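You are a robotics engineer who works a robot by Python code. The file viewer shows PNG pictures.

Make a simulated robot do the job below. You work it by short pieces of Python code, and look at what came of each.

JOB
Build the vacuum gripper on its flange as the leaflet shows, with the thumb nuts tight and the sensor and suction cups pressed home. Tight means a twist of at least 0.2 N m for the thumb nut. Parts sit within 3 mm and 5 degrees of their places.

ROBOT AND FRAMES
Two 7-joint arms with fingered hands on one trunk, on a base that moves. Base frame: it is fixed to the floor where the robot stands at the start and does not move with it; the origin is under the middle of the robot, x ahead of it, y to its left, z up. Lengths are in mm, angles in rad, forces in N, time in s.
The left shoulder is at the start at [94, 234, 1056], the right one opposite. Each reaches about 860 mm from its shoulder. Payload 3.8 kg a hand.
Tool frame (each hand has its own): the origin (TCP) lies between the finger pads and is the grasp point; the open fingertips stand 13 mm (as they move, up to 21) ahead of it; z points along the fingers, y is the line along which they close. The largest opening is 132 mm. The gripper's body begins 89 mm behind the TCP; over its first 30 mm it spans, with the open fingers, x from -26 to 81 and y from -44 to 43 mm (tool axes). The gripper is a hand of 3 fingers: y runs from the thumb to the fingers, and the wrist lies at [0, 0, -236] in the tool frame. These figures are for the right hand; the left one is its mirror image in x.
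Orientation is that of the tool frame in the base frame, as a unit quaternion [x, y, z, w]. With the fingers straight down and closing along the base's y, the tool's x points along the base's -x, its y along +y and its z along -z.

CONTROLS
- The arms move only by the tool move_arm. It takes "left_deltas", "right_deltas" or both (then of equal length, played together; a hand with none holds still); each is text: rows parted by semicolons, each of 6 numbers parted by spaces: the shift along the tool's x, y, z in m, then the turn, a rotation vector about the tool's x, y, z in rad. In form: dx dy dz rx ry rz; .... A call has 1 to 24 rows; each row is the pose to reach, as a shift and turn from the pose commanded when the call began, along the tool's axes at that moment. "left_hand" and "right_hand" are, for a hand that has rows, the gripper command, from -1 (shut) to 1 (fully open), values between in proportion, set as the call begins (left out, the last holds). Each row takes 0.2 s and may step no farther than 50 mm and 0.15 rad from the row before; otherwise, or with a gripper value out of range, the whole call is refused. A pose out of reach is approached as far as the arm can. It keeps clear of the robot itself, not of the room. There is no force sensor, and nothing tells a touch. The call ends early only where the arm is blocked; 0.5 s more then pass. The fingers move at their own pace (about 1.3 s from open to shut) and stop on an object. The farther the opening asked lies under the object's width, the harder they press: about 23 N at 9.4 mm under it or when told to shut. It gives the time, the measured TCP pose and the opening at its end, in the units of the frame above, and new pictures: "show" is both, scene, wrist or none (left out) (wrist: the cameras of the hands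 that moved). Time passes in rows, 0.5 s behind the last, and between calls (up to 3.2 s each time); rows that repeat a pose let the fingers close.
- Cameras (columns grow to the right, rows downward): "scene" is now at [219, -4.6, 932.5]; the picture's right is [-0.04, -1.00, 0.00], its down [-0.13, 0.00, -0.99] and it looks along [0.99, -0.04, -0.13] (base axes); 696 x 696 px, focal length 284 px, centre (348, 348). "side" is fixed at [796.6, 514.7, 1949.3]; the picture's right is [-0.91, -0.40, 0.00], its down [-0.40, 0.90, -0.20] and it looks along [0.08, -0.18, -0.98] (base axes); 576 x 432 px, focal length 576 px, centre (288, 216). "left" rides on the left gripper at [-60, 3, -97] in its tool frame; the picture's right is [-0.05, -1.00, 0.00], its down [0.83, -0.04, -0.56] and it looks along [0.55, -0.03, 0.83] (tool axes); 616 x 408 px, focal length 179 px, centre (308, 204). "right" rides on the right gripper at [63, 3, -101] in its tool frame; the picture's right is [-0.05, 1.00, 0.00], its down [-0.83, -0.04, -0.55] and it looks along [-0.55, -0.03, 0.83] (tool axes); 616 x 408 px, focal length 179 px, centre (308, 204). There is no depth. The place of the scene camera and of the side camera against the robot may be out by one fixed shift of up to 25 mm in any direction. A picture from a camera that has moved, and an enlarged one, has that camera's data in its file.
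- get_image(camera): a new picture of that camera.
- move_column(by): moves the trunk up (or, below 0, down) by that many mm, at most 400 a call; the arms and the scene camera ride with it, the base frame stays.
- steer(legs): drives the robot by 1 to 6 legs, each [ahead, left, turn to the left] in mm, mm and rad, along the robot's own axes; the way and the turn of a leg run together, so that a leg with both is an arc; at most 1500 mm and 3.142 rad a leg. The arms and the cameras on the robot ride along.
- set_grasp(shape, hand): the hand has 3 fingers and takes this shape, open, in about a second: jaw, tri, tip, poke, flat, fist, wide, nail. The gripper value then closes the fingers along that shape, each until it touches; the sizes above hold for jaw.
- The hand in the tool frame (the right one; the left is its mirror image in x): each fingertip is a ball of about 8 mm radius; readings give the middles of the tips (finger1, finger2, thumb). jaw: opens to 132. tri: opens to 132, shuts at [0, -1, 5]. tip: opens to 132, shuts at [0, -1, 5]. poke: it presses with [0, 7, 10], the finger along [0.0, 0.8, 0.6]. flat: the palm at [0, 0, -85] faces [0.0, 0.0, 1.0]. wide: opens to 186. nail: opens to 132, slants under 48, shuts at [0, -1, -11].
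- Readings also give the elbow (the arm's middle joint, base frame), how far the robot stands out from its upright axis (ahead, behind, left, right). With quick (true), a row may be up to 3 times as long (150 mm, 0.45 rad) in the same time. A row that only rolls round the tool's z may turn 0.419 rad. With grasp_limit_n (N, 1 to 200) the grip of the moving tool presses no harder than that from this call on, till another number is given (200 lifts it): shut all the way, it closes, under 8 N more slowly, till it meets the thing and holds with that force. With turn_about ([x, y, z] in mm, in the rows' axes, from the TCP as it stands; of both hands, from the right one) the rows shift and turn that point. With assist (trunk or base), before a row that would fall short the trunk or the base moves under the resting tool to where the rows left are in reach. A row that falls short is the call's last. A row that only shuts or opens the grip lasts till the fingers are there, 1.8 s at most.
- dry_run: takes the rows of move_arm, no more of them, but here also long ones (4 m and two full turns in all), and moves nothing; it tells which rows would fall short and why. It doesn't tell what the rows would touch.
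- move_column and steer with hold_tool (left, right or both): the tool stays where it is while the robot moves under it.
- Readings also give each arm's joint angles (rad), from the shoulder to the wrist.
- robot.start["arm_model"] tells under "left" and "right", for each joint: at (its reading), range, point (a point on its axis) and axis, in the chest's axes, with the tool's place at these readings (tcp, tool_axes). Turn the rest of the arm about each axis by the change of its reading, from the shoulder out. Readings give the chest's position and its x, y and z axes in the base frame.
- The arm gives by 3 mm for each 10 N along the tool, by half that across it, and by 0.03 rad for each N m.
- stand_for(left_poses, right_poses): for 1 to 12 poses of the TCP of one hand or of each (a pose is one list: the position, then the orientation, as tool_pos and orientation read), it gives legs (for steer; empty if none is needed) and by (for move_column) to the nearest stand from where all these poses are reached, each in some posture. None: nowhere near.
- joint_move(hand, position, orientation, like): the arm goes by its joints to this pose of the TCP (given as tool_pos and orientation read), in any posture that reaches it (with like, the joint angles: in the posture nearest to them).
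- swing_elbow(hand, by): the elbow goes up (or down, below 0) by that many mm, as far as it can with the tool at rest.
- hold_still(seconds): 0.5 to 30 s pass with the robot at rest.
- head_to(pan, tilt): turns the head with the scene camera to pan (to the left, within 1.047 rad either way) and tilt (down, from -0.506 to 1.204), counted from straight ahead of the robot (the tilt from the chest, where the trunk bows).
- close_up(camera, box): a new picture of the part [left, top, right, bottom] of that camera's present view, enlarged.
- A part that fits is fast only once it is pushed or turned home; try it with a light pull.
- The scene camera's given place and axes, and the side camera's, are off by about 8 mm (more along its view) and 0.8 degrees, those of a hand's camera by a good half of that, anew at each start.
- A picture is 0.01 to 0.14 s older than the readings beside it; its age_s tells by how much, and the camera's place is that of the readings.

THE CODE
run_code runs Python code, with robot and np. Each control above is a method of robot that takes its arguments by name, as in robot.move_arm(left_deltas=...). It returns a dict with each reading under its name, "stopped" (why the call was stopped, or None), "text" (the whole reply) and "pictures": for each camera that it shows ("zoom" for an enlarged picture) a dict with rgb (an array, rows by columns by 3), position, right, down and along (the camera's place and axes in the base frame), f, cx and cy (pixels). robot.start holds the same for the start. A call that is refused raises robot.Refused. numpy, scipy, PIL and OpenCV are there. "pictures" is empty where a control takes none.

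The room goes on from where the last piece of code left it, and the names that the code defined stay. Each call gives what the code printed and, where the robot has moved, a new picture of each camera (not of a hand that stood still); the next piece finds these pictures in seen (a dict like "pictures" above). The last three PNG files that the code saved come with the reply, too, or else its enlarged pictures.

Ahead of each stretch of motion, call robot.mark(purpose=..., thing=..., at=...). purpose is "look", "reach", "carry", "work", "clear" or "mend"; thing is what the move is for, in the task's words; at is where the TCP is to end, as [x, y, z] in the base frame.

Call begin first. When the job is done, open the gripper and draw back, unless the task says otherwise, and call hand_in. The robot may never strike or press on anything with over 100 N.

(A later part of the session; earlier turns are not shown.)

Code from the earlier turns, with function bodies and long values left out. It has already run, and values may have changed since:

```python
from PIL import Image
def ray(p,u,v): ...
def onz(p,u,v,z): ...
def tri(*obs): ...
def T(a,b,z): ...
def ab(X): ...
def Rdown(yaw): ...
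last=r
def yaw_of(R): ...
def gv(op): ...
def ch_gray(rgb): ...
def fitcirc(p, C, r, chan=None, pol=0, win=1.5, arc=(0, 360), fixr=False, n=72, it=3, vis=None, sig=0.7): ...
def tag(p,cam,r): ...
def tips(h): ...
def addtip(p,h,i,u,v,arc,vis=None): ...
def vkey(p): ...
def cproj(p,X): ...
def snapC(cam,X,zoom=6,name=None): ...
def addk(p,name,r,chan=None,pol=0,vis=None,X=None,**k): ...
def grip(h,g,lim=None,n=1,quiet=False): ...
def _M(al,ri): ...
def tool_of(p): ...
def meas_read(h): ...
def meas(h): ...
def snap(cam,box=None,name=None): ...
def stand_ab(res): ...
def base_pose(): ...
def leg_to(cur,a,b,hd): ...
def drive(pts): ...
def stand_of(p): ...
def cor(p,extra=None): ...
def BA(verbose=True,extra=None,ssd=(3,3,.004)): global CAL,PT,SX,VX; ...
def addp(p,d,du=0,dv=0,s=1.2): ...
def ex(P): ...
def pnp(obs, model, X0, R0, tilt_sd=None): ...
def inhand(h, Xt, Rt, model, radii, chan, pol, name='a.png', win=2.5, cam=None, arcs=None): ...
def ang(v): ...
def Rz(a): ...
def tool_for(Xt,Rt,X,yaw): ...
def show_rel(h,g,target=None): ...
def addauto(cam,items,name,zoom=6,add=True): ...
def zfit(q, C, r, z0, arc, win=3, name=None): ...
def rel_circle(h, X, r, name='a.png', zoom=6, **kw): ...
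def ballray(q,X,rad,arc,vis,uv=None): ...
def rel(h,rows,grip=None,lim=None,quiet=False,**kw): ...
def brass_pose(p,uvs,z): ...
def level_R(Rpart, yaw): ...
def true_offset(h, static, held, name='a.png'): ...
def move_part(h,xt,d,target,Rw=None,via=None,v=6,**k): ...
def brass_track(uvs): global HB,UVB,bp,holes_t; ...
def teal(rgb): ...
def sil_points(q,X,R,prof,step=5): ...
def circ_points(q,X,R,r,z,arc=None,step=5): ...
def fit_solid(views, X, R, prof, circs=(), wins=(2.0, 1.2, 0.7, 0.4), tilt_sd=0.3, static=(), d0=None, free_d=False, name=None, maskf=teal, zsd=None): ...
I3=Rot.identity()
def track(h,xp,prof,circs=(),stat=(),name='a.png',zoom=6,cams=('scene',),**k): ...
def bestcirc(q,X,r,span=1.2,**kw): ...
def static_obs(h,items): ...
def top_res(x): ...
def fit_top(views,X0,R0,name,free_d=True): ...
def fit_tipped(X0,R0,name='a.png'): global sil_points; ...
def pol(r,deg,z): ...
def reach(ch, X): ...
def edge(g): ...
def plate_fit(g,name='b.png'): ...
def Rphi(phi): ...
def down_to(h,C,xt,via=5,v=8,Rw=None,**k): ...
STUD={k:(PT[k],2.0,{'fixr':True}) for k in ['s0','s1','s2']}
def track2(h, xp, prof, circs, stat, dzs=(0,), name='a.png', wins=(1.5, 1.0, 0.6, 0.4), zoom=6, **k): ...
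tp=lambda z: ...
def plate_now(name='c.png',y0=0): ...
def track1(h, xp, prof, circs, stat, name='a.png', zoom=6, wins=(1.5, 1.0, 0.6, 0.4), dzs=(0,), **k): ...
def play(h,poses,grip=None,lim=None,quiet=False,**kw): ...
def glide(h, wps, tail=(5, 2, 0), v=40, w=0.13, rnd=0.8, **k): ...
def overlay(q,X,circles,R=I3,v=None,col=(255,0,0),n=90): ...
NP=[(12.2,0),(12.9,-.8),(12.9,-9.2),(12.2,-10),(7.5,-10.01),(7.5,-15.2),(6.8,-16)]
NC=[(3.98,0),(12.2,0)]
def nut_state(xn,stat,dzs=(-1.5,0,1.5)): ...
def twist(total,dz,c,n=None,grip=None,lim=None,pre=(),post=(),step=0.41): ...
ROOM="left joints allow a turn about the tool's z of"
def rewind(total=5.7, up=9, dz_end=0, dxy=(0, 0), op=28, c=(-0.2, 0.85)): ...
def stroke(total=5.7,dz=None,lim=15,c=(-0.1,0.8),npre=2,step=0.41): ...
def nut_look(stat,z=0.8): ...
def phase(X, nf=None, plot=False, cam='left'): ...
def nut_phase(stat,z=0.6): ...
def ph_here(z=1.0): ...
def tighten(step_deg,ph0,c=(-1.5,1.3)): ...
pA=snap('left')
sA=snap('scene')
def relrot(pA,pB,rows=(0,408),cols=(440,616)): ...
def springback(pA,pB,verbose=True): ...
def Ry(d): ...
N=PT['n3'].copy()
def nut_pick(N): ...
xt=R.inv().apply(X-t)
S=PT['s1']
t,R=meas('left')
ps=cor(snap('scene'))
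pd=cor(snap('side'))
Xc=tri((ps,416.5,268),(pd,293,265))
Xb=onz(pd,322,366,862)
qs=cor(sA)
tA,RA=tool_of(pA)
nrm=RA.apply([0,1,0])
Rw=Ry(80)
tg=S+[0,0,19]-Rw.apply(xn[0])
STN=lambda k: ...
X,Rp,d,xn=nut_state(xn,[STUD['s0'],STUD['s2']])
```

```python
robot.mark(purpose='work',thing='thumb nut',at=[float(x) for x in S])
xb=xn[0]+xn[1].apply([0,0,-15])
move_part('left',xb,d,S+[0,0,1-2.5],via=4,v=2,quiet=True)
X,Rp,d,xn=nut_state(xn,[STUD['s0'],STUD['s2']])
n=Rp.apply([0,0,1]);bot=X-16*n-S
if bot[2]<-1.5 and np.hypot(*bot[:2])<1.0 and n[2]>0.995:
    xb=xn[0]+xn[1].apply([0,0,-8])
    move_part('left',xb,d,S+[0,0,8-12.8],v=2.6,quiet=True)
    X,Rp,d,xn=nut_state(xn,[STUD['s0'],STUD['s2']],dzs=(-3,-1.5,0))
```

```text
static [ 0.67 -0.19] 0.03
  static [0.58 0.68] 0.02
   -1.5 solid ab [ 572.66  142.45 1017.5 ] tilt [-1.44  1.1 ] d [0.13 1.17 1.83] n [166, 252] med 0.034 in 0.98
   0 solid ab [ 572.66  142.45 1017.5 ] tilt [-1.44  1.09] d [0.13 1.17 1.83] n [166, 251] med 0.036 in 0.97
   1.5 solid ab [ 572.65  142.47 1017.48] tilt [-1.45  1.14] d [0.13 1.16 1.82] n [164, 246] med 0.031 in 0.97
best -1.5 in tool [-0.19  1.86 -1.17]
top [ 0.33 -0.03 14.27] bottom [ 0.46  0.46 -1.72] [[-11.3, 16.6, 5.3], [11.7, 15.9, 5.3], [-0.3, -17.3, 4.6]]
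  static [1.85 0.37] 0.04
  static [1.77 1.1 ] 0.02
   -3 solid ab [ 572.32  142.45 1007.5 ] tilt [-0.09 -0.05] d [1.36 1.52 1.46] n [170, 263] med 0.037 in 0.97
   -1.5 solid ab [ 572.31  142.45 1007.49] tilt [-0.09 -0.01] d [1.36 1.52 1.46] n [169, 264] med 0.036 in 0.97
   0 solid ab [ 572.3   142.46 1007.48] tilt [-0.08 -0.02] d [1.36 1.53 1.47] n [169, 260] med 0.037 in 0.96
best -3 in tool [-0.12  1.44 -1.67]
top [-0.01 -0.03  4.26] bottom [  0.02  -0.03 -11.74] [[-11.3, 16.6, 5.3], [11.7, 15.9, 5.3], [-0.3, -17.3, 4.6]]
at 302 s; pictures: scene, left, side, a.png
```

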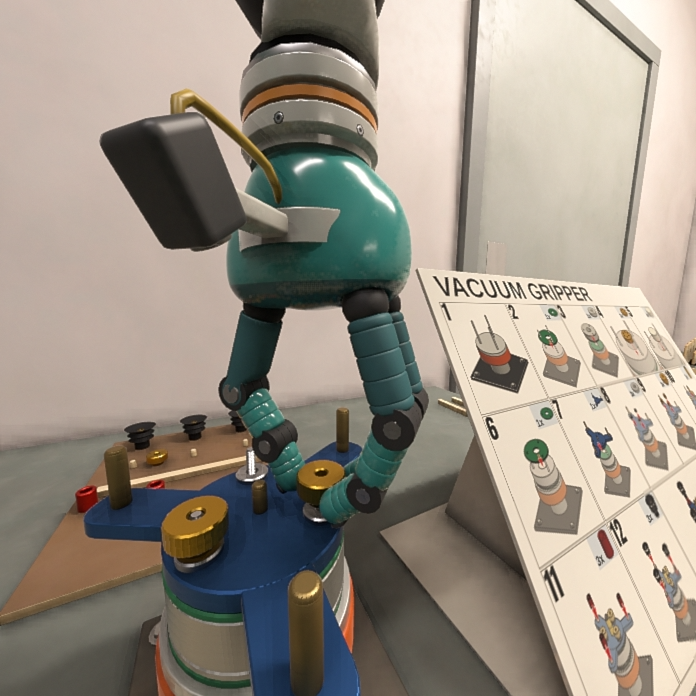

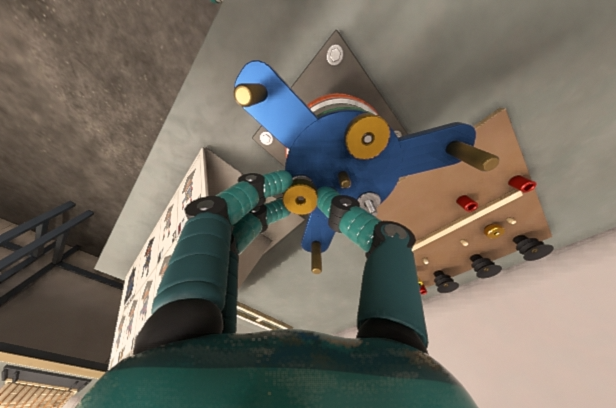

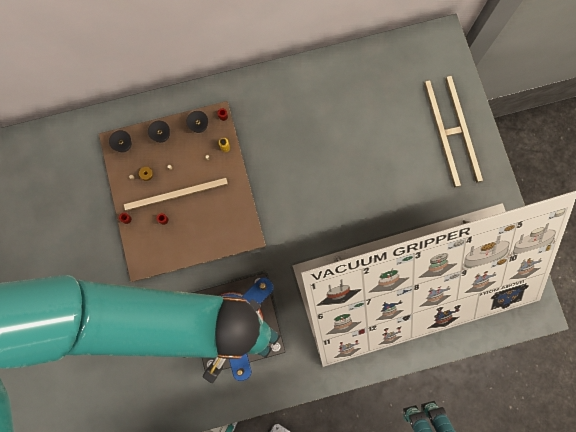

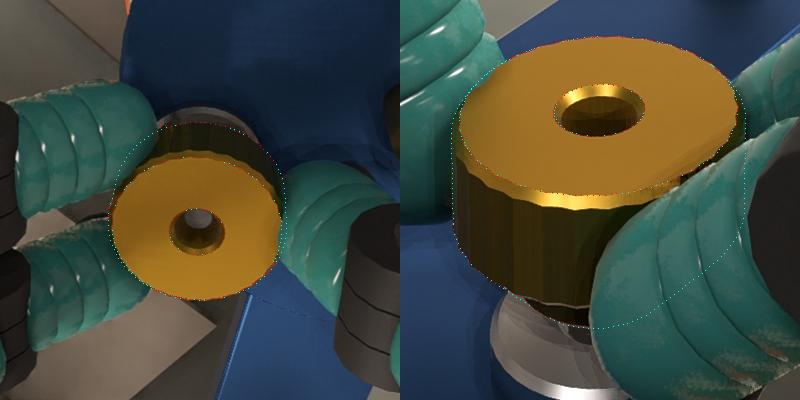

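```python
ST2=[STUD['s0'],STUD['s2']]
def run_down(first,later,n,xt0,stat):
    xt=xt0
    for i in range(n):
        if i==0: twist(first,0.5,(xt[0],xt[1]))
        else: twist(later,later/6.283,(-0.2,1.1),grip=-1,lim=20,pre=[[0,0,0,0,0,0]]*2)
        X,xt=nut_look(stat,xt[2])
        if abs(xt[0])>2 or abs(xt[1]-1.1)>1.8 or last['stopped']: print('check');return X,xt
        rewind(later,dz_end=float(np.clip(xt[2]-0.7,-2.5,1)),c=(xt[0],xt[1]));X,xt=nut_look(stat,0.9)
        if abs(xt[0])>2 or abs(xt[1]-1.1)>1.8 or last['stopped']: print('check');return X,xt
    return X,xt
X,xt=run_down(5.55,5.45,4,xn[0],ST2)
print(last[ROOM])
```

```text
left pos [ 865.85  549.83 1004.76] ab [ 572.56  142.59 1004.76] yaw 121.79 tilt [-0.49 -0.29] open 18.5 elbow [ 828.  287. 1312.] q [ 1.9   1.01 -1.58  2.11 -1.32  1.3  -2.64] t 305.0 stopped None
  tips [[-11.3, 16.6, 5.3], [12.3, 14.8, 5.0], [0.2, -16.9, 2.5]]
nut top-stud [0.01 0.03 3.28] tilt [-0.06 -0.02] in tool [-0.35  1.21 -1.95] t 305.0
left pos [ 865.55  547.36 1007.08] ab [ 570.78  144.34 1007.08] yaw 74.70 tilt [-0.14 -0.53] open 27.6 elbow [ 795.  195. 1439.] q [ 2.48  0.82 -2.28  2.09 -0.92  0.79  2.53] t 308.6 stopped None
  tips [[-12.6, 22.4, 5.5], [11.7, 22.1, 5.2], [-0.1, -22.8, 4.0]]
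nut top-stud [-0.02  0.06  3.27] tilt [-0.1  -0.03] in tool [-1.48  0.81  1.21] t 308.6
left pos [ 867.44  548.33 1005.39] ab [ 572.87  144.76 1005.39] yaw 122.10 tilt [-0.53 -0.57] open 17.2 elbow [ 828.  285. 1314.] q [ 1.9   1.01 -1.59  2.1  -1.32  1.29 -2.64] t 312.5 stopped None
  tips [[-12.3, 16.1, 4.9], [12.2, 13.6, 4.9], [0.4, -16.9, 4.1]]
nut top-stud [-0.09  0.18  2.34] tilt [-0.02  0.05] in tool [-1.74  1.44  0.53] t 312.5
left pos [ 865.71  548.11 1005.47] ab [ 571.37  143.85 1005.47] yaw 74.57 tilt [-0.09 -0.34] open 26.8 elbow [ 794.  189. 1439.] q [ 2.48  0.79 -2.31  2.08 -0.88  0.77  2.5 ] t 316.2 stopped None
  tips [[-12.6, 21.7, 5.9], [12.7, 22.3, 4.7], [-0.4, -22.8, 3.2]]
nut top-stud [-0.11  0.12  2.36] tilt [-0.1  -0.02] in tool [-1.03  0.93 -0.04] t 316.2
left pos [ 865.83  549.07 1004.84] ab [ 572.07  143.17 1004.84] yaw 121.93 tilt [ 0.02 -0.37] open 17.4 elbow [ 828.  282. 1314.] q [ 1.9   1.   -1.58  2.1  -1.32  1.3  -2.64] t 320.1 stopped None
  tips [[-12.4, 18.0, 4.0], [12.0, 15.4, 3.9], [-0.1, -16.8, 3.7]]
nut top-stud [-0.03 -0.05  1.59] tilt [-0.06 -0.05] in tool [-1.33  1.28  0.1 ] t 320.1
left pos [ 862.98  547.53 1006.43] ab [ 568.87  142.61 1006.43] yaw 74.39 tilt [-0.42 -0.41] open 27.2 elbow [ 786.  180. 1447.] q [ 2.5   0.78 -2.33  2.08 -0.86  0.75  2.48] t 323.7 stopped None
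  tips [[-12.0, 21.2, 5.6], [11.4, 20.2, 5.1], [-0.3, -23.3, 3.9]]
nut top-stud [-2.29  0.36  1.15] tilt [-4.63 -3.31] in tool [ 0.86 -0.68  4.2 ] t 323.7
left pos [ 865.06  546.56 1004.61] ab [ 569.9   144.66 1004.61] yaw 121.91 tilt [-0.37 -0.25] open 17.6 elbow [ 827.  285. 1315.] q [ 1.91  1.   -1.59  2.1  -1.32  1.3  -2.65] t 327.8 stopped None
  tips [[-11.8, 15.2, 4.6], [12.0, 12.5, 4.6], [-0.1, -18.8, 2.4]]
nut top-stud [-0.61 -1.42  1.11] tilt [-0.25  2.55] in tool [-0.65 -0.68  3.09] t 327.8
left pos [ 862.18  549.08 1004.71] ab [ 569.22  140.89 1004.71] yaw 74.59 tilt [-0.3  -0.23] open 27.5 elbow [ 790.  186. 1439.] q [ 2.49  0.79 -2.31  2.08 -0.89  0.77  2.52] t 331.6 stopped None
  tips [[-11.5, 22.1, 4.9], [12.0, 21.3, 4.6], [-0.5, -22.4, 4.0]]
nut top-stud [-0.34  0.13  0.55] tilt [-0.81 -0.36] in tool [-0.84 -1.76  0.2 ] t 331.6
check
[5.76, -0.873]
at 332 s; pictures: scene, left, side, a.png
```

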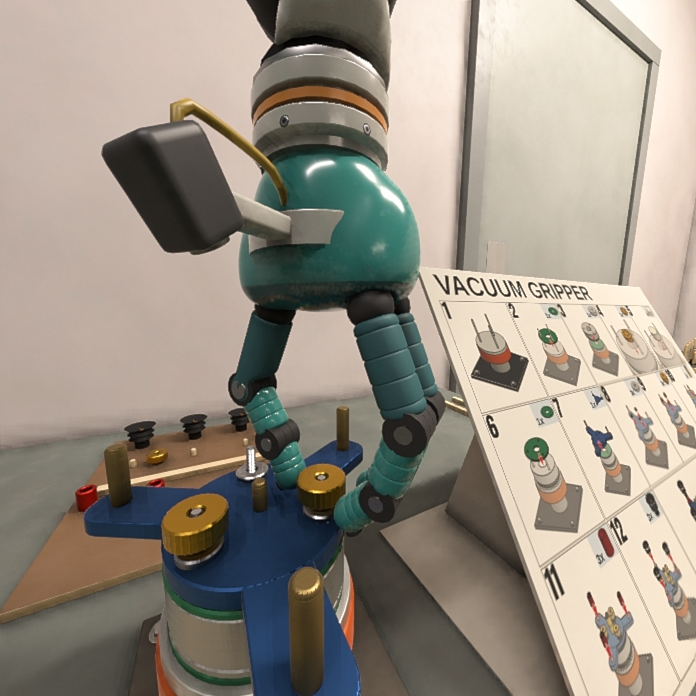

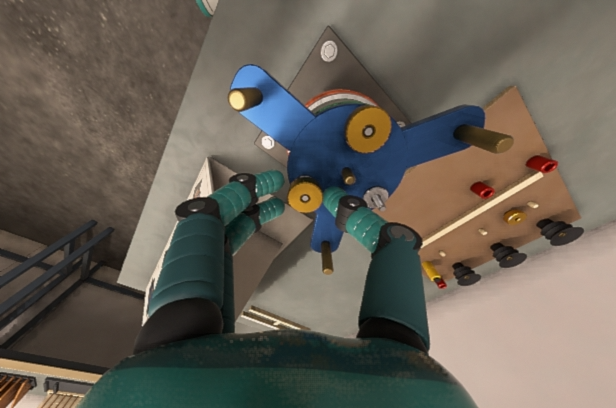

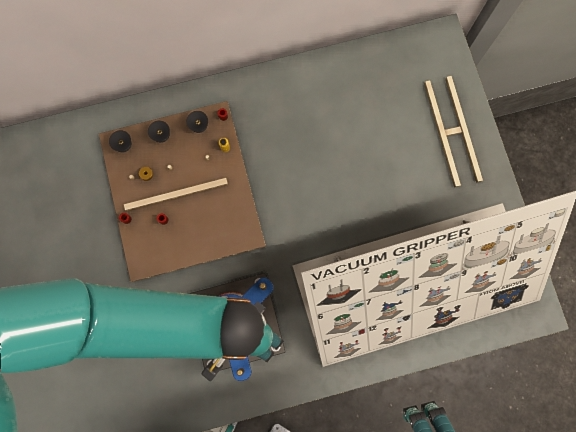

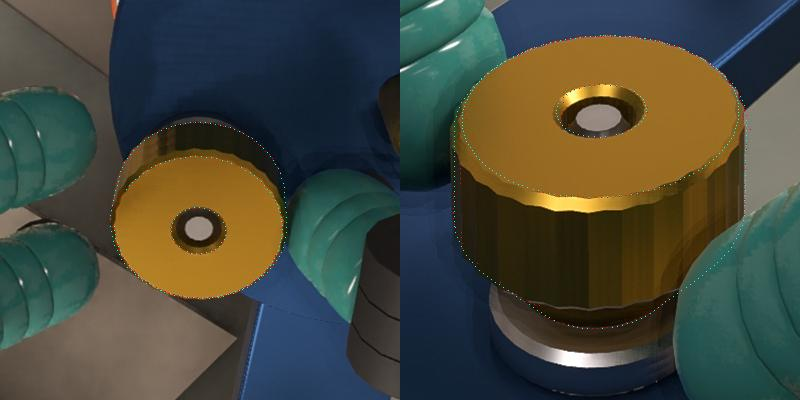

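```python
def nut_tool(z=0.7):
    # the nut's top centre in the tool frame, by the hand camera alone (nut is level)
    import io,contextlib
    t,R=meas('left');q=cor(snapC('left',t,6));best=None
    for dx in (-2.5,0,2):
        for dy in (-2,1,3):
            C,rr,e=fitcirc(q,t+R.apply([dx,dy,z]),12.2,win=1.8)
            if C is None: continue
            X0=q['position']+(C-q['position'])*12.2/rr
            if abs(R.inv().apply(X0-t)[2]-z)>6: continue
            s=io.StringIO()
            with contextlib.redirect_stdout(s): X,Rw,_=fit_solid([q],X0,I3,NP[:3],NC,wins=(1,.6,.4),tilt_sd=0.01,name='tmp0.jpg')
            txt=s.getvalue();sc=float(txt.split()[-1])*eval(txt.split(' n ')[1].split(' med')[0])[0]
            if best is None or sc>best[0]: best=(sc,X,np.array(Image.open('tmp0.jpg')))
    Image.fromarray(best[2]).save('a.png');xt=R.inv().apply(best[1]-t);print('  nut in tool',xt,'score',round(best[0]));return best[1],xt
def nut_height():
    import io,contextlib
    q=cor(snapC('scene',S+[0,0,-3],6));best=None
    for z in (0,0.7,1.5,2.5,3.5,4.3):
        s=io.StringIO()
        with contextlib.redirect_stdout(s): X,Rw,_=fit_solid([q],S+[0,0,z],I3,NP[:3],NC,wins=(.8,.5,.3),tilt_sd=0.01,zsd=0.01)
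        txt=s.getvalue();sc=float(txt.split()[-1])*eval(txt.split(' n ')[1].split(' med')[0])[0]
        o=q['position'];dr=X-o;k=((S-o)[:2]@dr[:2])/(dr[:2]@dr[:2]);zz=(o+k*dr-S)[2]
        if best is None or sc>best[0]: best=(sc,zz)
    print('  nut top above stud tip %.2f'%best[1],'score',round(best[0]));return best[1]
X,xt=nut_tool();nut_height();ph0=phase(X,30)
```

```text
nut in tool [-1.06 -1.83 -0.07] score 249
  nut top above stud tip 0.66 score 303
flute phase base 8.21  tool 5.62  amp 0.094 n 342
at 332 s; pictures: a.png
```

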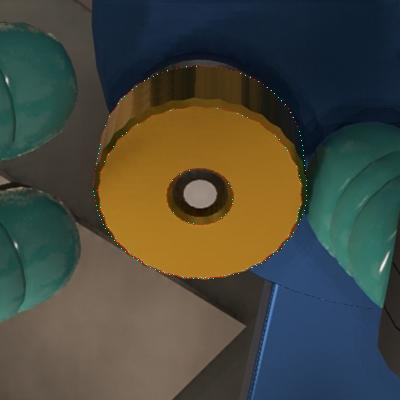

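```python
def centre_and_turn(xt,deg,want=(0.5,1.1,0.9),dz=0.4):
    m=np.array(xt)-want;n=int(np.ceil(np.radians(deg)/0.36))
    rows=[[*(m*[0.8,0.8,0.8]),0,0,0],[*m,0,0,0],[*m,0,0,0]]+[[m[0],m[1],m[2]+dz*i/n,0,0,deg*i/n] for i in range(1,n+1)]
    return rel('left',rows,grip=-1,lim=30,turn_about=[float(want[0]),float(want[1]),0.0])
yaw0=np.degrees(yaw_of(meas('left')[1]));tool0=(ph0-yaw0)%12;YC=74.6
centre_and_turn(xt,174);YC-=174
def report(tag=''):
    X,xt=nut_tool();ph=phase(X,30);y=np.degrees(yaw_of(meas('left')[1]))
    print('>>',tag,'tool phase %.1f'%((ph-y)%12),'wind-up deg %.2f'%((y-YC+180)%360-180));return X,xt,ph
X,xt,ph=report();nut_height()
```

```text
left pos [ 864.27  548.23 1004.29] ab [ 570.32  142.86 1004.29] yaw -99.55 tilt [-0.33 -0.45] open 16.2 elbow [ 823.  264. 1361.] q [ 2.09  0.98 -1.82  2.09 -1.23  1.13 -0.28] t 334.4 stopped None
  tips [[-12.7, 10.0, 3.4], [12.0, 12.6, 3.8], [0.2, -14.7, 3.0]]
  nut in tool [1.29 0.47 0.1 ] score 144
flute phase base 4.36  tool 7.91  amp 0.092 n 164
>>  tool phase 7.9 wind-up deg -0.15
  nut top above stud tip 0.40 score 169
at 334 s; pictures: scene, left, side, a.png
```

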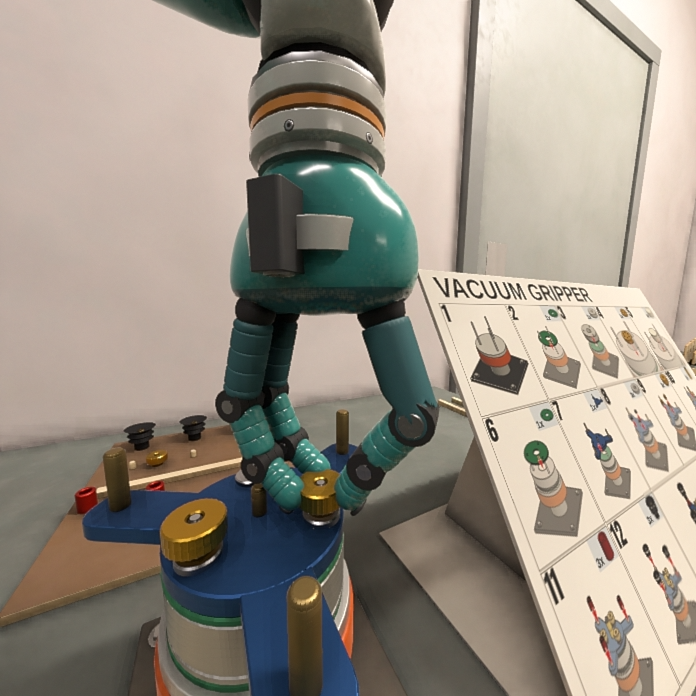

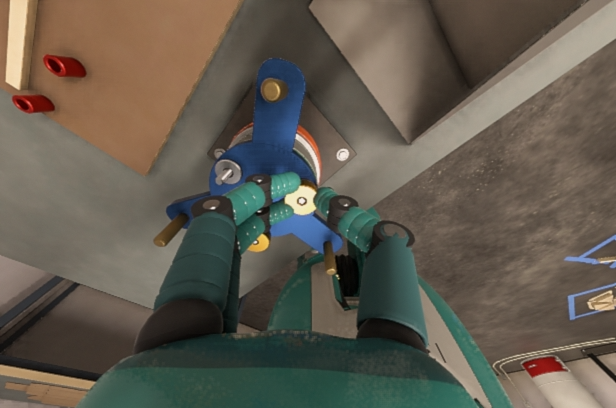

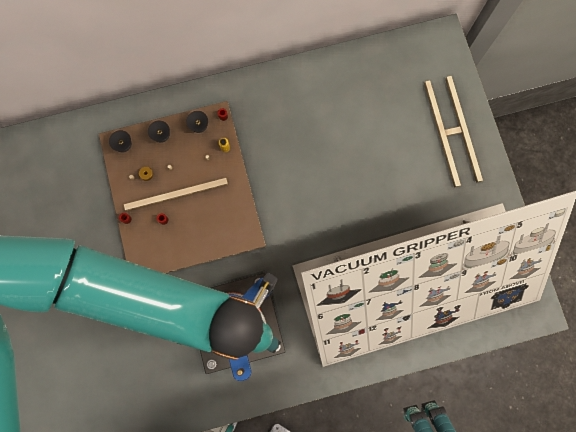

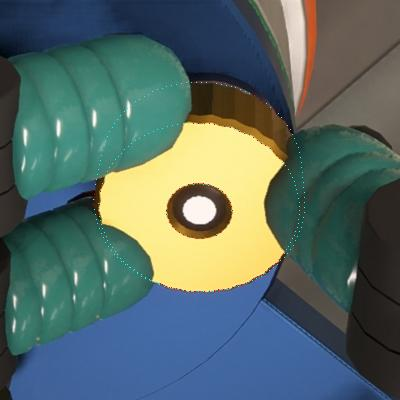

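```python
snapC('scene',S+[0,0,-3],5,'b.png');t,R=meas('left');snapC('left',t,3,'c.png')
r=robot.get_image(camera='left');print({k:v for k,v in r.items() if 'left' in k and k!='pictures'},r.get('clock'))
```

```text
{} None
at 334 s; pictures: b.png, c.png
```

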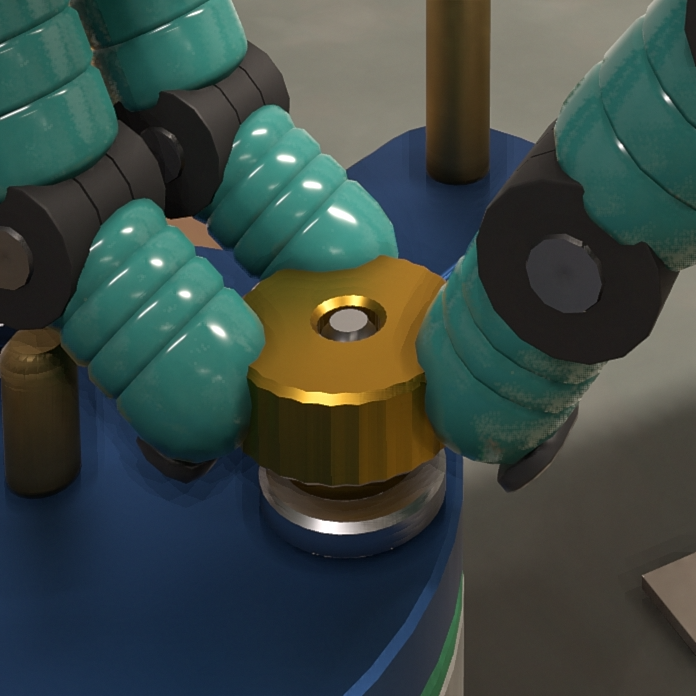

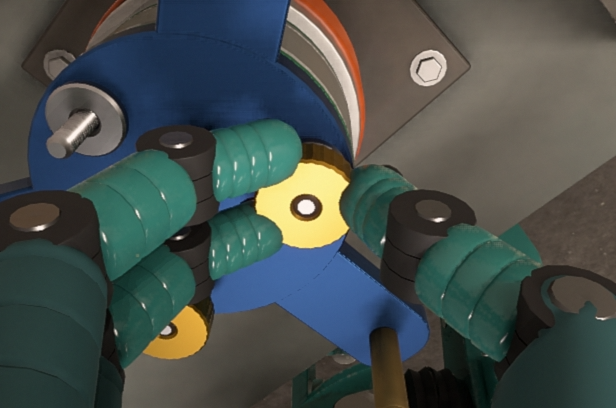

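```python
twist(np.radians(60),0.1,(0.5,1.0),step=0.22);YC-=60
X,xt,ph=report();t,R=meas('left');snapC('left',t,3,'c.png')
```

```text
left pos [ 863.81  549.43 1003.53] ab [ 570.7   141.64 1003.53] yaw -159.62 tilt [-0.24 -0.6 ] open 16.0 elbow [ 821.  276. 1338.] q [ 2.    0.99 -1.71  2.1  -1.28  1.21 -1.29] t 335.8 stopped None
  tips [[-12.3, 11.9, 3.8], [12.3, 12.4, 3.6], [0.2, -14.7, 3.0]]
  nut in tool [0.17 0.99 0.5 ] score 139
flute phase base 2.81  tool 6.43  amp 0.077 n 156
>>  tool phase 6.4 wind-up deg -0.22
at 336 s; pictures: scene, left, side, a.png, c.png
```

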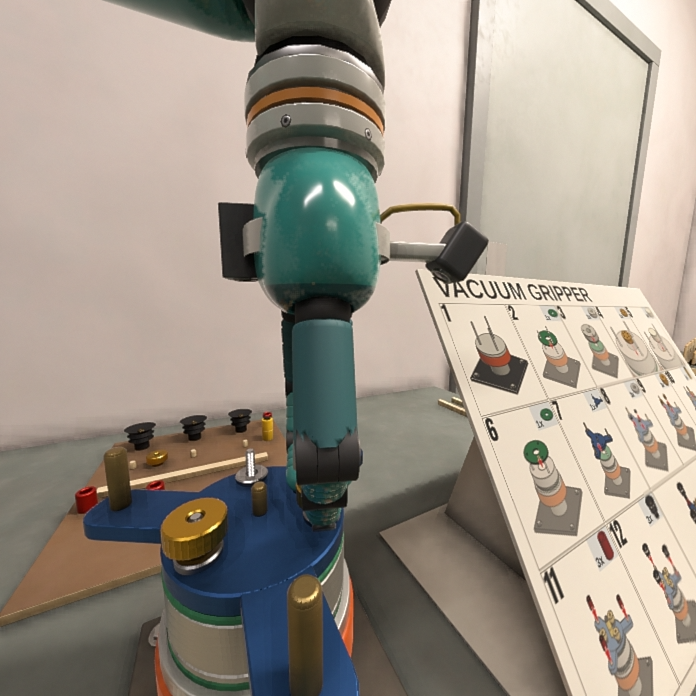

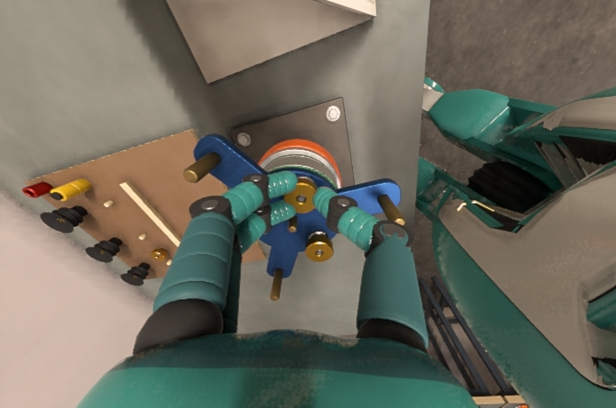

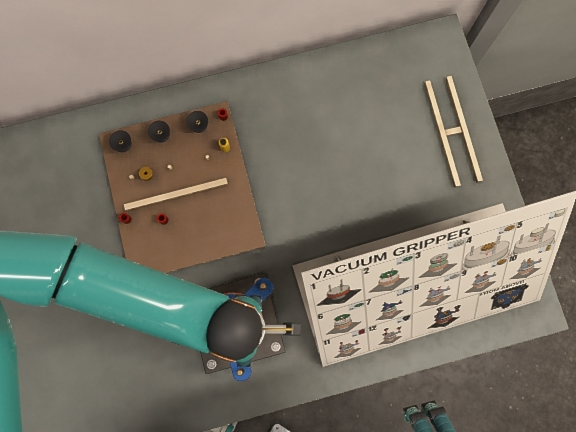

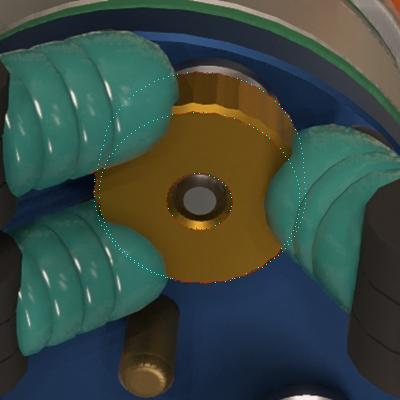

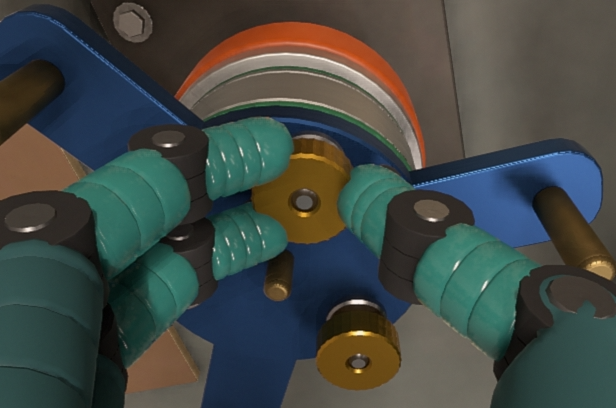

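```python
YC-=0.33
twist(np.radians(45),0.0,(-0.2,1.0),step=0.2);YC-=45
X,xt,ph=report();t,R=meas('left');snapC('left',t,3,'c.png');print(last[ROOM])
```

```text
left pos [ 864.7   550.65 1003.56] ab [ 572.17  141.23 1003.56] yaw 155.62 tilt [-0.29 -0.61] open 14.4 elbow [ 827.  280. 1322.] q [ 1.95  1.   -1.65  2.1  -1.31  1.25 -2.06] t 337.0 stopped None
  tips [[-12.3, 11.9, 3.8], [12.3, 12.4, 3.6], [0.2, -14.7, 3.0]]
  nut in tool [-0.27  0.76  0.71] score 146
flute phase base 9.95  tool 10.34  amp 0.084 n 158
>>  tool phase 10.3 wind-up deg 0.35
[0.873, -5.585]
at 337 s; pictures: scene, left, side, a.png, c.png
```

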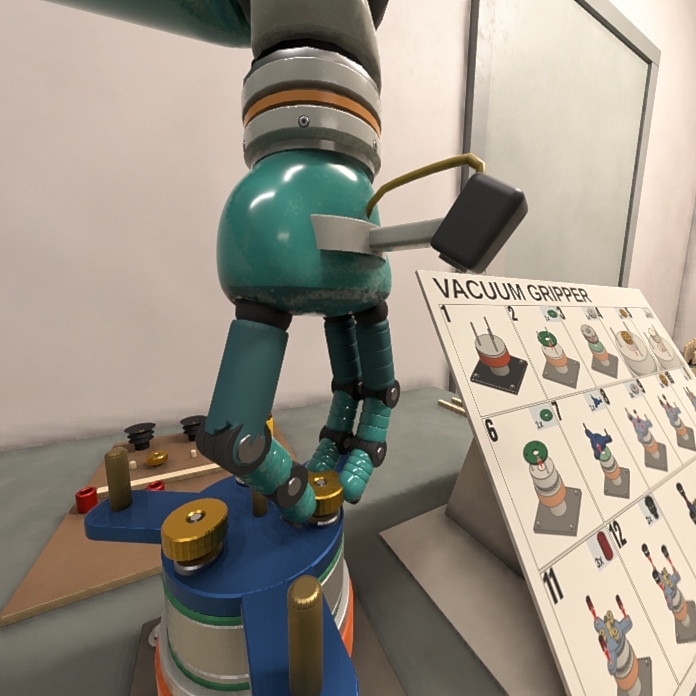

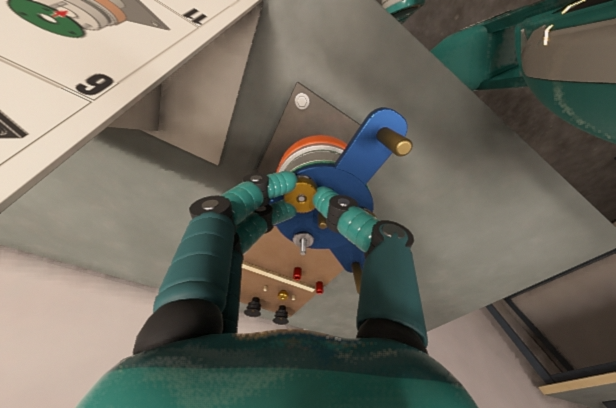

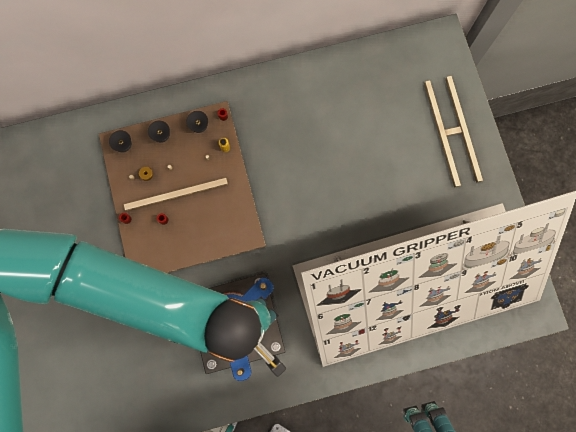

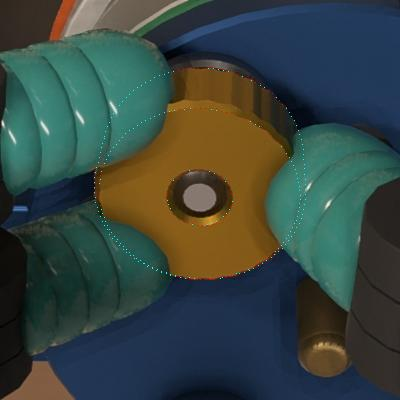

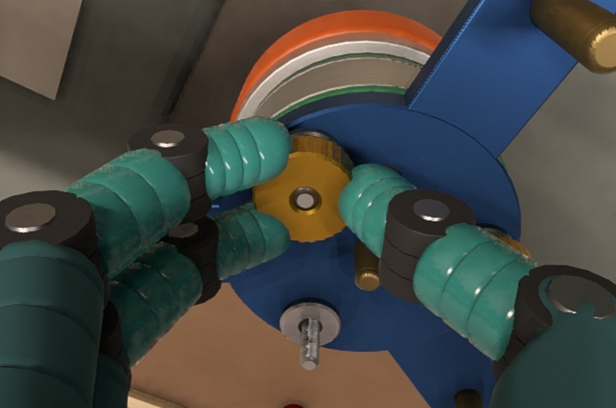

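```python
twist(np.radians(30),0.0,(-0.5,0.9),step=0.18);YC-=30
X,xt,ph=report();t,R=meas('left');snapC('left',t,3,'c.png');print(last[ROOM])
```

```text
left pos [ 865.5   549.08 1004.66] ab [ 571.81  142.96 1004.66] yaw 125.50 tilt [-0.55 -0.26] open 14.3 elbow [ 829.  284. 1317.] q [ 1.93  1.01 -1.61  2.11 -1.31  1.28 -2.58] t 338.0 stopped None
  tips [[-12.0, 13.5, 3.7], [12.0, 11.1, 4.3], [-0.5, -15.5, 2.5]]
  nut in tool [-0.73  0.73  0.71] score 150
flute phase base 6.77  tool 1.27  amp 0.101 n 168
>>  tool phase 1.3 wind-up deg 0.23
[0.349, -6.109]
at 338 s; pictures: scene, left, side, a.png, c.png
```

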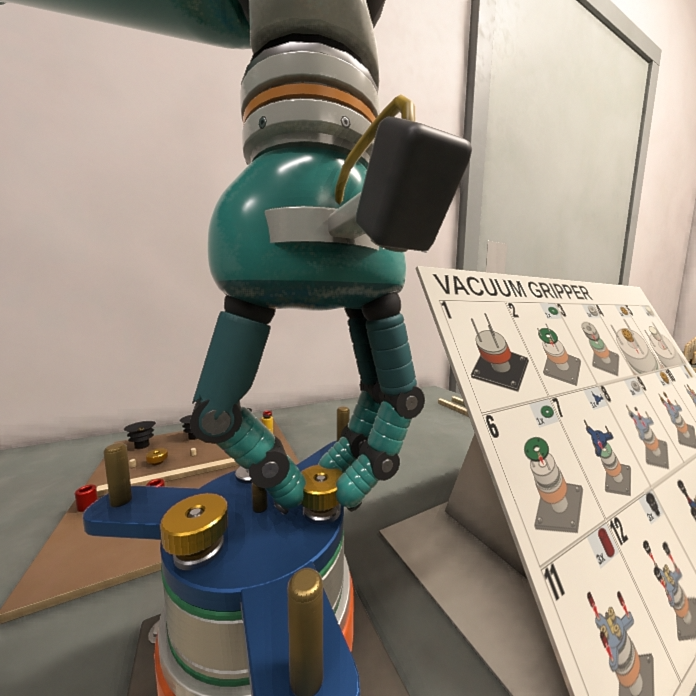

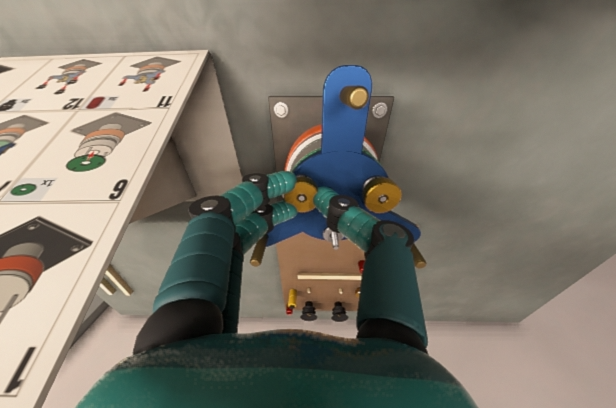

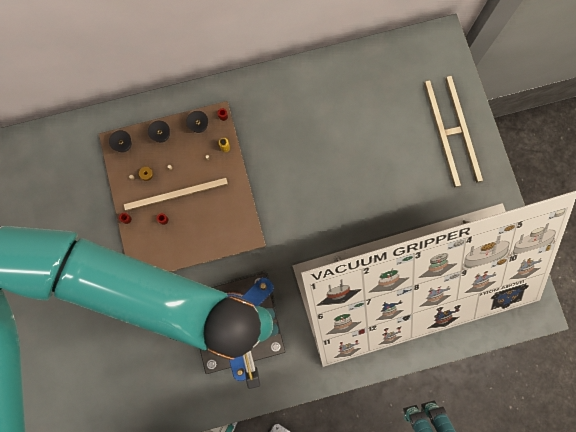

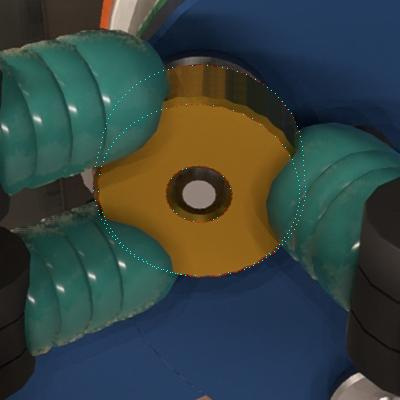

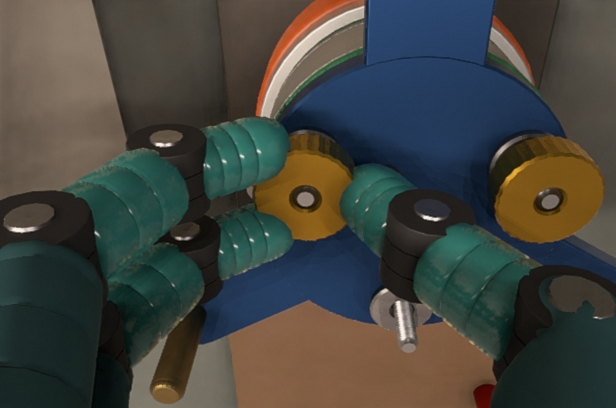

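```python
twist(np.radians(15),0.0,(-0.7,0.8),step=0.14);YC-=15
X,xt,ph=report()
def release_measure():
    t,R=meas('left');pA=snap('left')
    robot.mark(purpose='clear',thing='thumb nut',at=[float(x) for x in t+[0,0,10]])
    rel('left',[[0,0,-1],[0,0,-5],[0,0,-10]],grip=gv(28))
    pB=snap('left');return springback(pA,pB)
release_measure();nut_height();S_=S;S=PT['s2'];nut_height();S=S_
```

```text
left pos [ 866.06  547.5  1004.45] ab [ 571.26  144.55 1004.45] yaw 110.96 tilt [-0.32 -0.19] open 14.3 elbow [ 828.  288. 1310.] q [ 1.91  1.01 -1.58  2.1  -1.32  1.3  -2.83] t 338.8 stopped None
  tips [[-11.8, 15.7, 3.4], [11.6, 9.2, 3.9], [0.8, -14.8, 2.7]]
  nut in tool [-2.21  1.1   0.57] score 150
flute phase base 6.91  tool 3.94  amp 0.094 n 171
>>  tool phase 3.9 wind-up deg 0.69
left pos [ 866.59  549.41 1012.95] ab [ 572.87  143.38 1012.95] yaw 110.31 tilt [-0.22 -0.14] open 30.2 elbow [ 829.  283. 1313.] q [ 1.92  1.01 -1.57  2.1  -1.3   1.32 -2.85] t 339.9 stopped None
  tips [[-12.3, 22.7, 4.9], [13.0, 21.9, 5.2], [0.0, -24.0, 4.1]]
n 203 rot deg [ 0.07  0.04 -0.68] sd [0.04 0.02 0.02] dT [-1.67 -0.17  0.01] T [1.09 2.09 8.51] med res 0.9460038429771873 -> torque 0.40 Nm
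  nut top above stud tip 0.15 score 379
  nut top above stud tip 0.09 score 437
at 340 s; pictures: scene, left, side, a.png
```

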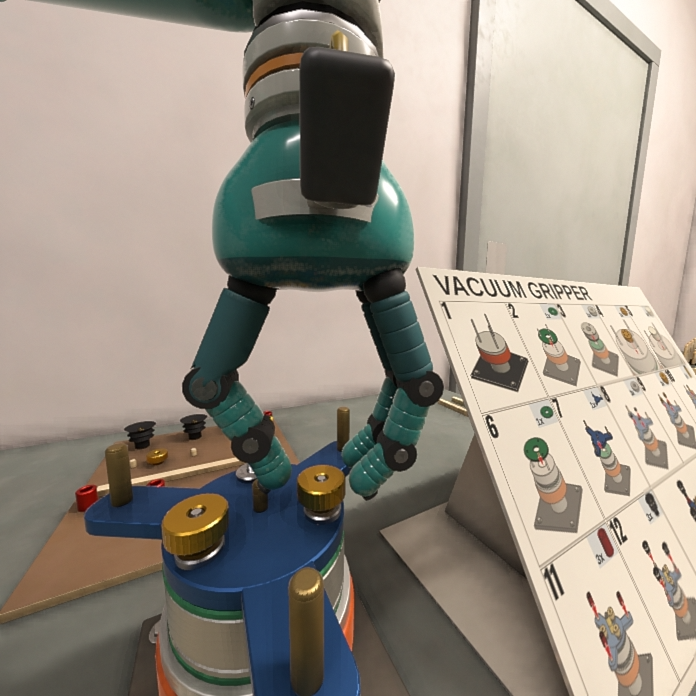

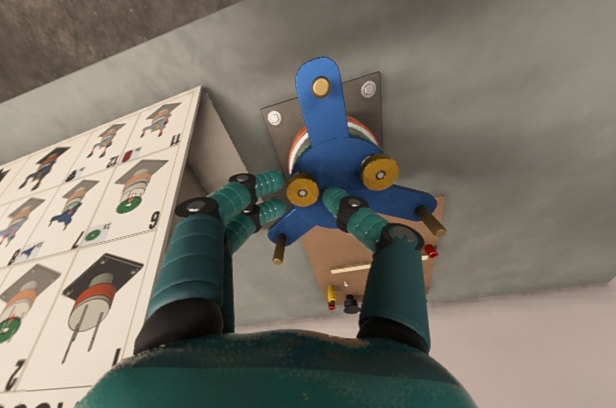

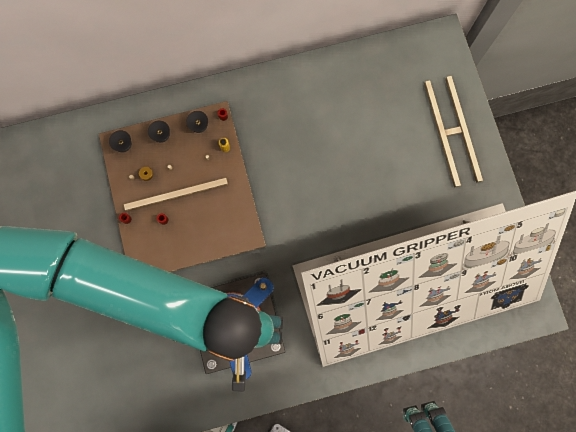

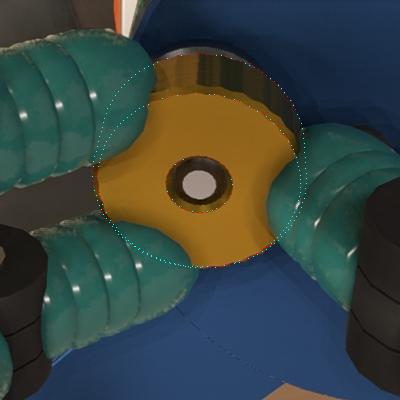

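```python
N=PT['n1'].copy();Rw=Ry(28.5);tg=np.r_[N[:2],886]
robot.mark(purpose='reach',thing='thumb nut',at=[float(x) for x in tg])
glide('left',[(T(578,150,1058),Ry(-228)),(T(625,270,1055),Ry(-150)),(T(675,400,1015),Ry(-60)),(tg+[0,0,75],Ry(15)),(tg+[0,0,45],Rw),(tg+[0,0,20],Rw)],tail=(3,0),v=42,w=0.36,grip=gv(36),lim=15,quick=True)
X=nut_pick(N);t,R=meas('left');snapC('side',t,5,'c.png')
```

```text
left pos [1171.34  369.26  908.59] ab [699.23 474.08 908.59] yaw 28.41 tilt [-0.15  0.08] open 36.8 elbow [ 909.  304. 1276.] q [ 1.79  1.23 -2.12  1.32 -1.06  1.05  0.8 ] t 344.2 stopped None
  err [-0.21  0.97  2.59] [ 0.08  0.15 -0.09]
[697.87 474.71 884.86] 12.285702858151918 0.059670968501775334 [ 1.19 -0.92 23.73]
rel: tool [ 0.69 -0.91 22.81] ab [698.37 474.79 885.78] e 0.06
at 344 s; pictures: scene, left, side, a.png, c.png
```

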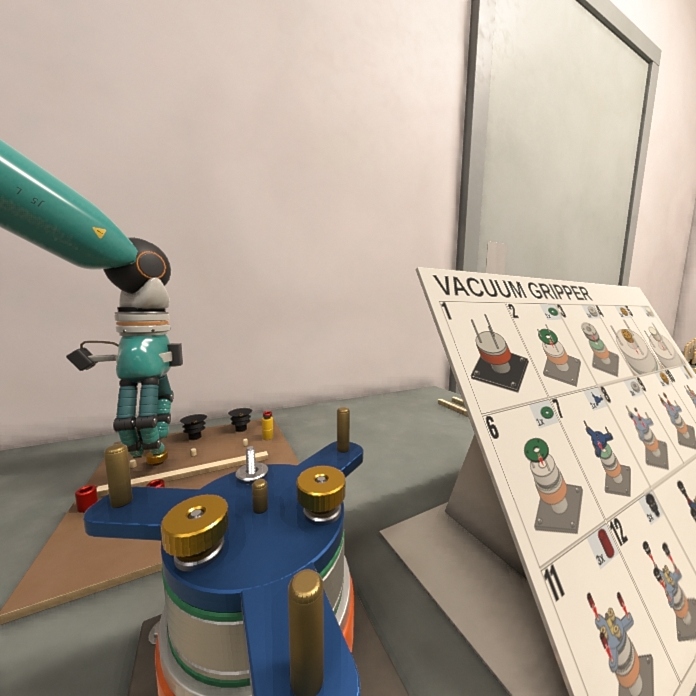

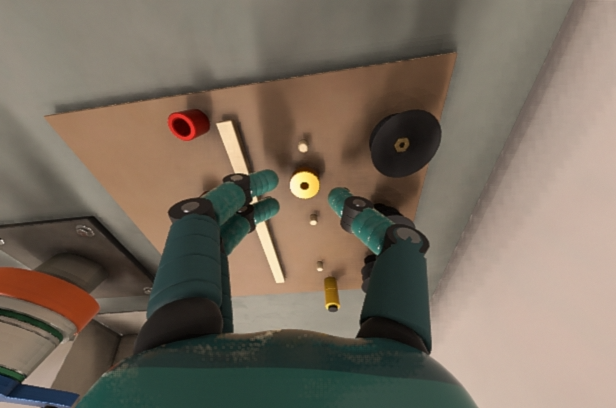

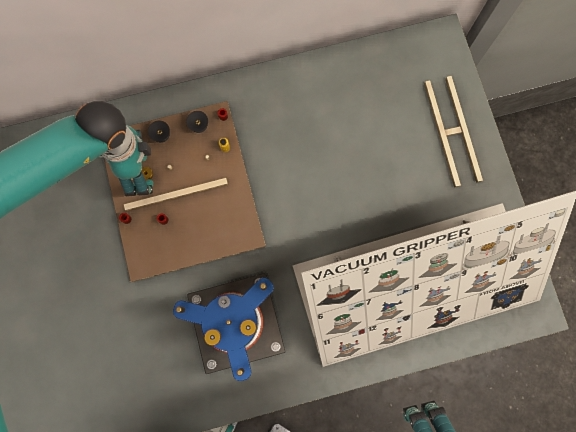

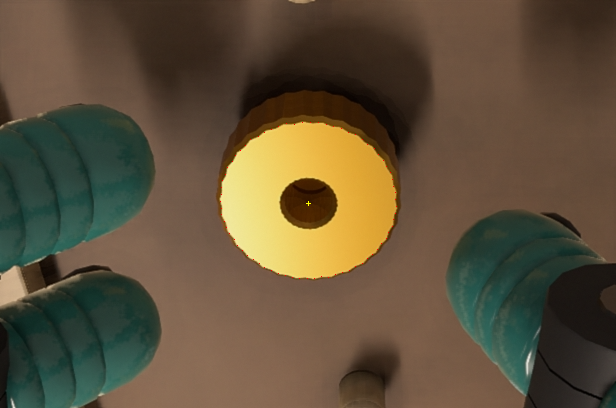

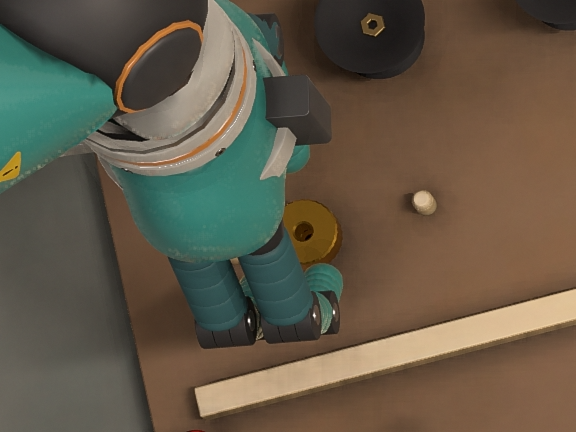

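```python
down_to('left',X,[-0.1,0.8,0.9],via=10,quiet=True)
t,R=meas('left');X=rel_circle('left',t+R.apply([0,0.8,0.6]),12.2,chan=ch_gray,pol=-1,win=2);xt=R.inv().apply(X-t)
rel('left',[[xt[0]+0.1,0,np.clip(xt[2]-0.9,-1,1)]]*4,grip=-1,lim=15)
S=PT['s0']
robot.mark(purpose='carry',thing='thumb nut',at=[float(x) for x in S+[0,0,5]])
if 14<last['left_opening']<23:
    t,R=meas('left');Rw=Ry(92);tg=S+[0,0,20]-Rw.apply([-0.1,1.2,0.3])
    glide('left',[(t+[0,0,45],R),(T(670,400,1000),Ry(48)),(T(615,255,1055),Ry(80)),(tg+[0,0,25],Rw),(tg,Rw)],v=36,w=0.14)
    t,R=meas('left')
    ST3=[(PT['s1'],2.0,{'fixr':True}),(PT['s2'],2.0,{'fixr':True})]
    X,Rp,d,xn=nut_state((np.array([-0.1,1.2,0.3]),R.inv()),ST3);print(last[ROOM])
```

```text
rel: tool [-0.94 -0.49  0.87] ab [698.46 474.02 884.61] e 0.07
left pos [1171.6   369.99  886.23] ab [699.88 473.67 886.23] yaw 28.46 tilt [-0.07  0.06] open 18.9 elbow [ 902.  306. 1269.] q [ 1.74  1.2  -2.11  1.31 -1.06  1.01  0.8 ] t 346.9 stopped None
  tips [[-12.3, 18.6, 5.0], [11.3, 17.8, 4.6], [0.1, -17.2, 3.9]]
left pos [ 921.08  526.82 1022.37] ab [ 601.45  194.98 1022.37] yaw 92.04 tilt [-0.22 -0.36] open 18.7 elbow [ 860.  240. 1407.] q [ 2.34  1.06 -2.16  2.08 -1.07  1.    2.79] t 350.5 stopped None
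  err [-0.54 -1.44 -1.19] [-0.36  0.22  0.04]
  static [ 1.42 -0.12] 0.04
  static [ 1.29 -0.27] 0.02
   -1.5 solid ab [ 601.08  193.91 1021.68] tilt [-1.42  1.15] d [ 1.3  -0.27 -0.08] n [169, 196] med 0.035 in 0.95
   0 solid ab [ 601.08  193.9  1021.68] tilt [-1.43  1.14] d [ 1.3  -0.27 -0.09] n [169, 196] med 0.037 in 0.95
   1.5 solid ab [ 601.08  193.91 1021.68] tilt [-1.43  1.14] d [ 1.3  -0.27 -0.08] n [169, 196] med 0.037 in 0.95
best -1.5 in tool [-0.96  2.22  0.6 ]
top [-0.78  0.51 18.42] bottom [-0.67  1.01  2.43] [[-12.3, 18.6, 5.0], [11.8, 16.6, 5.3], [0.1, -17.2, 3.9]]
[5.934, -0.524]
at 351 s; pictures: scene, left, side, a.png
```

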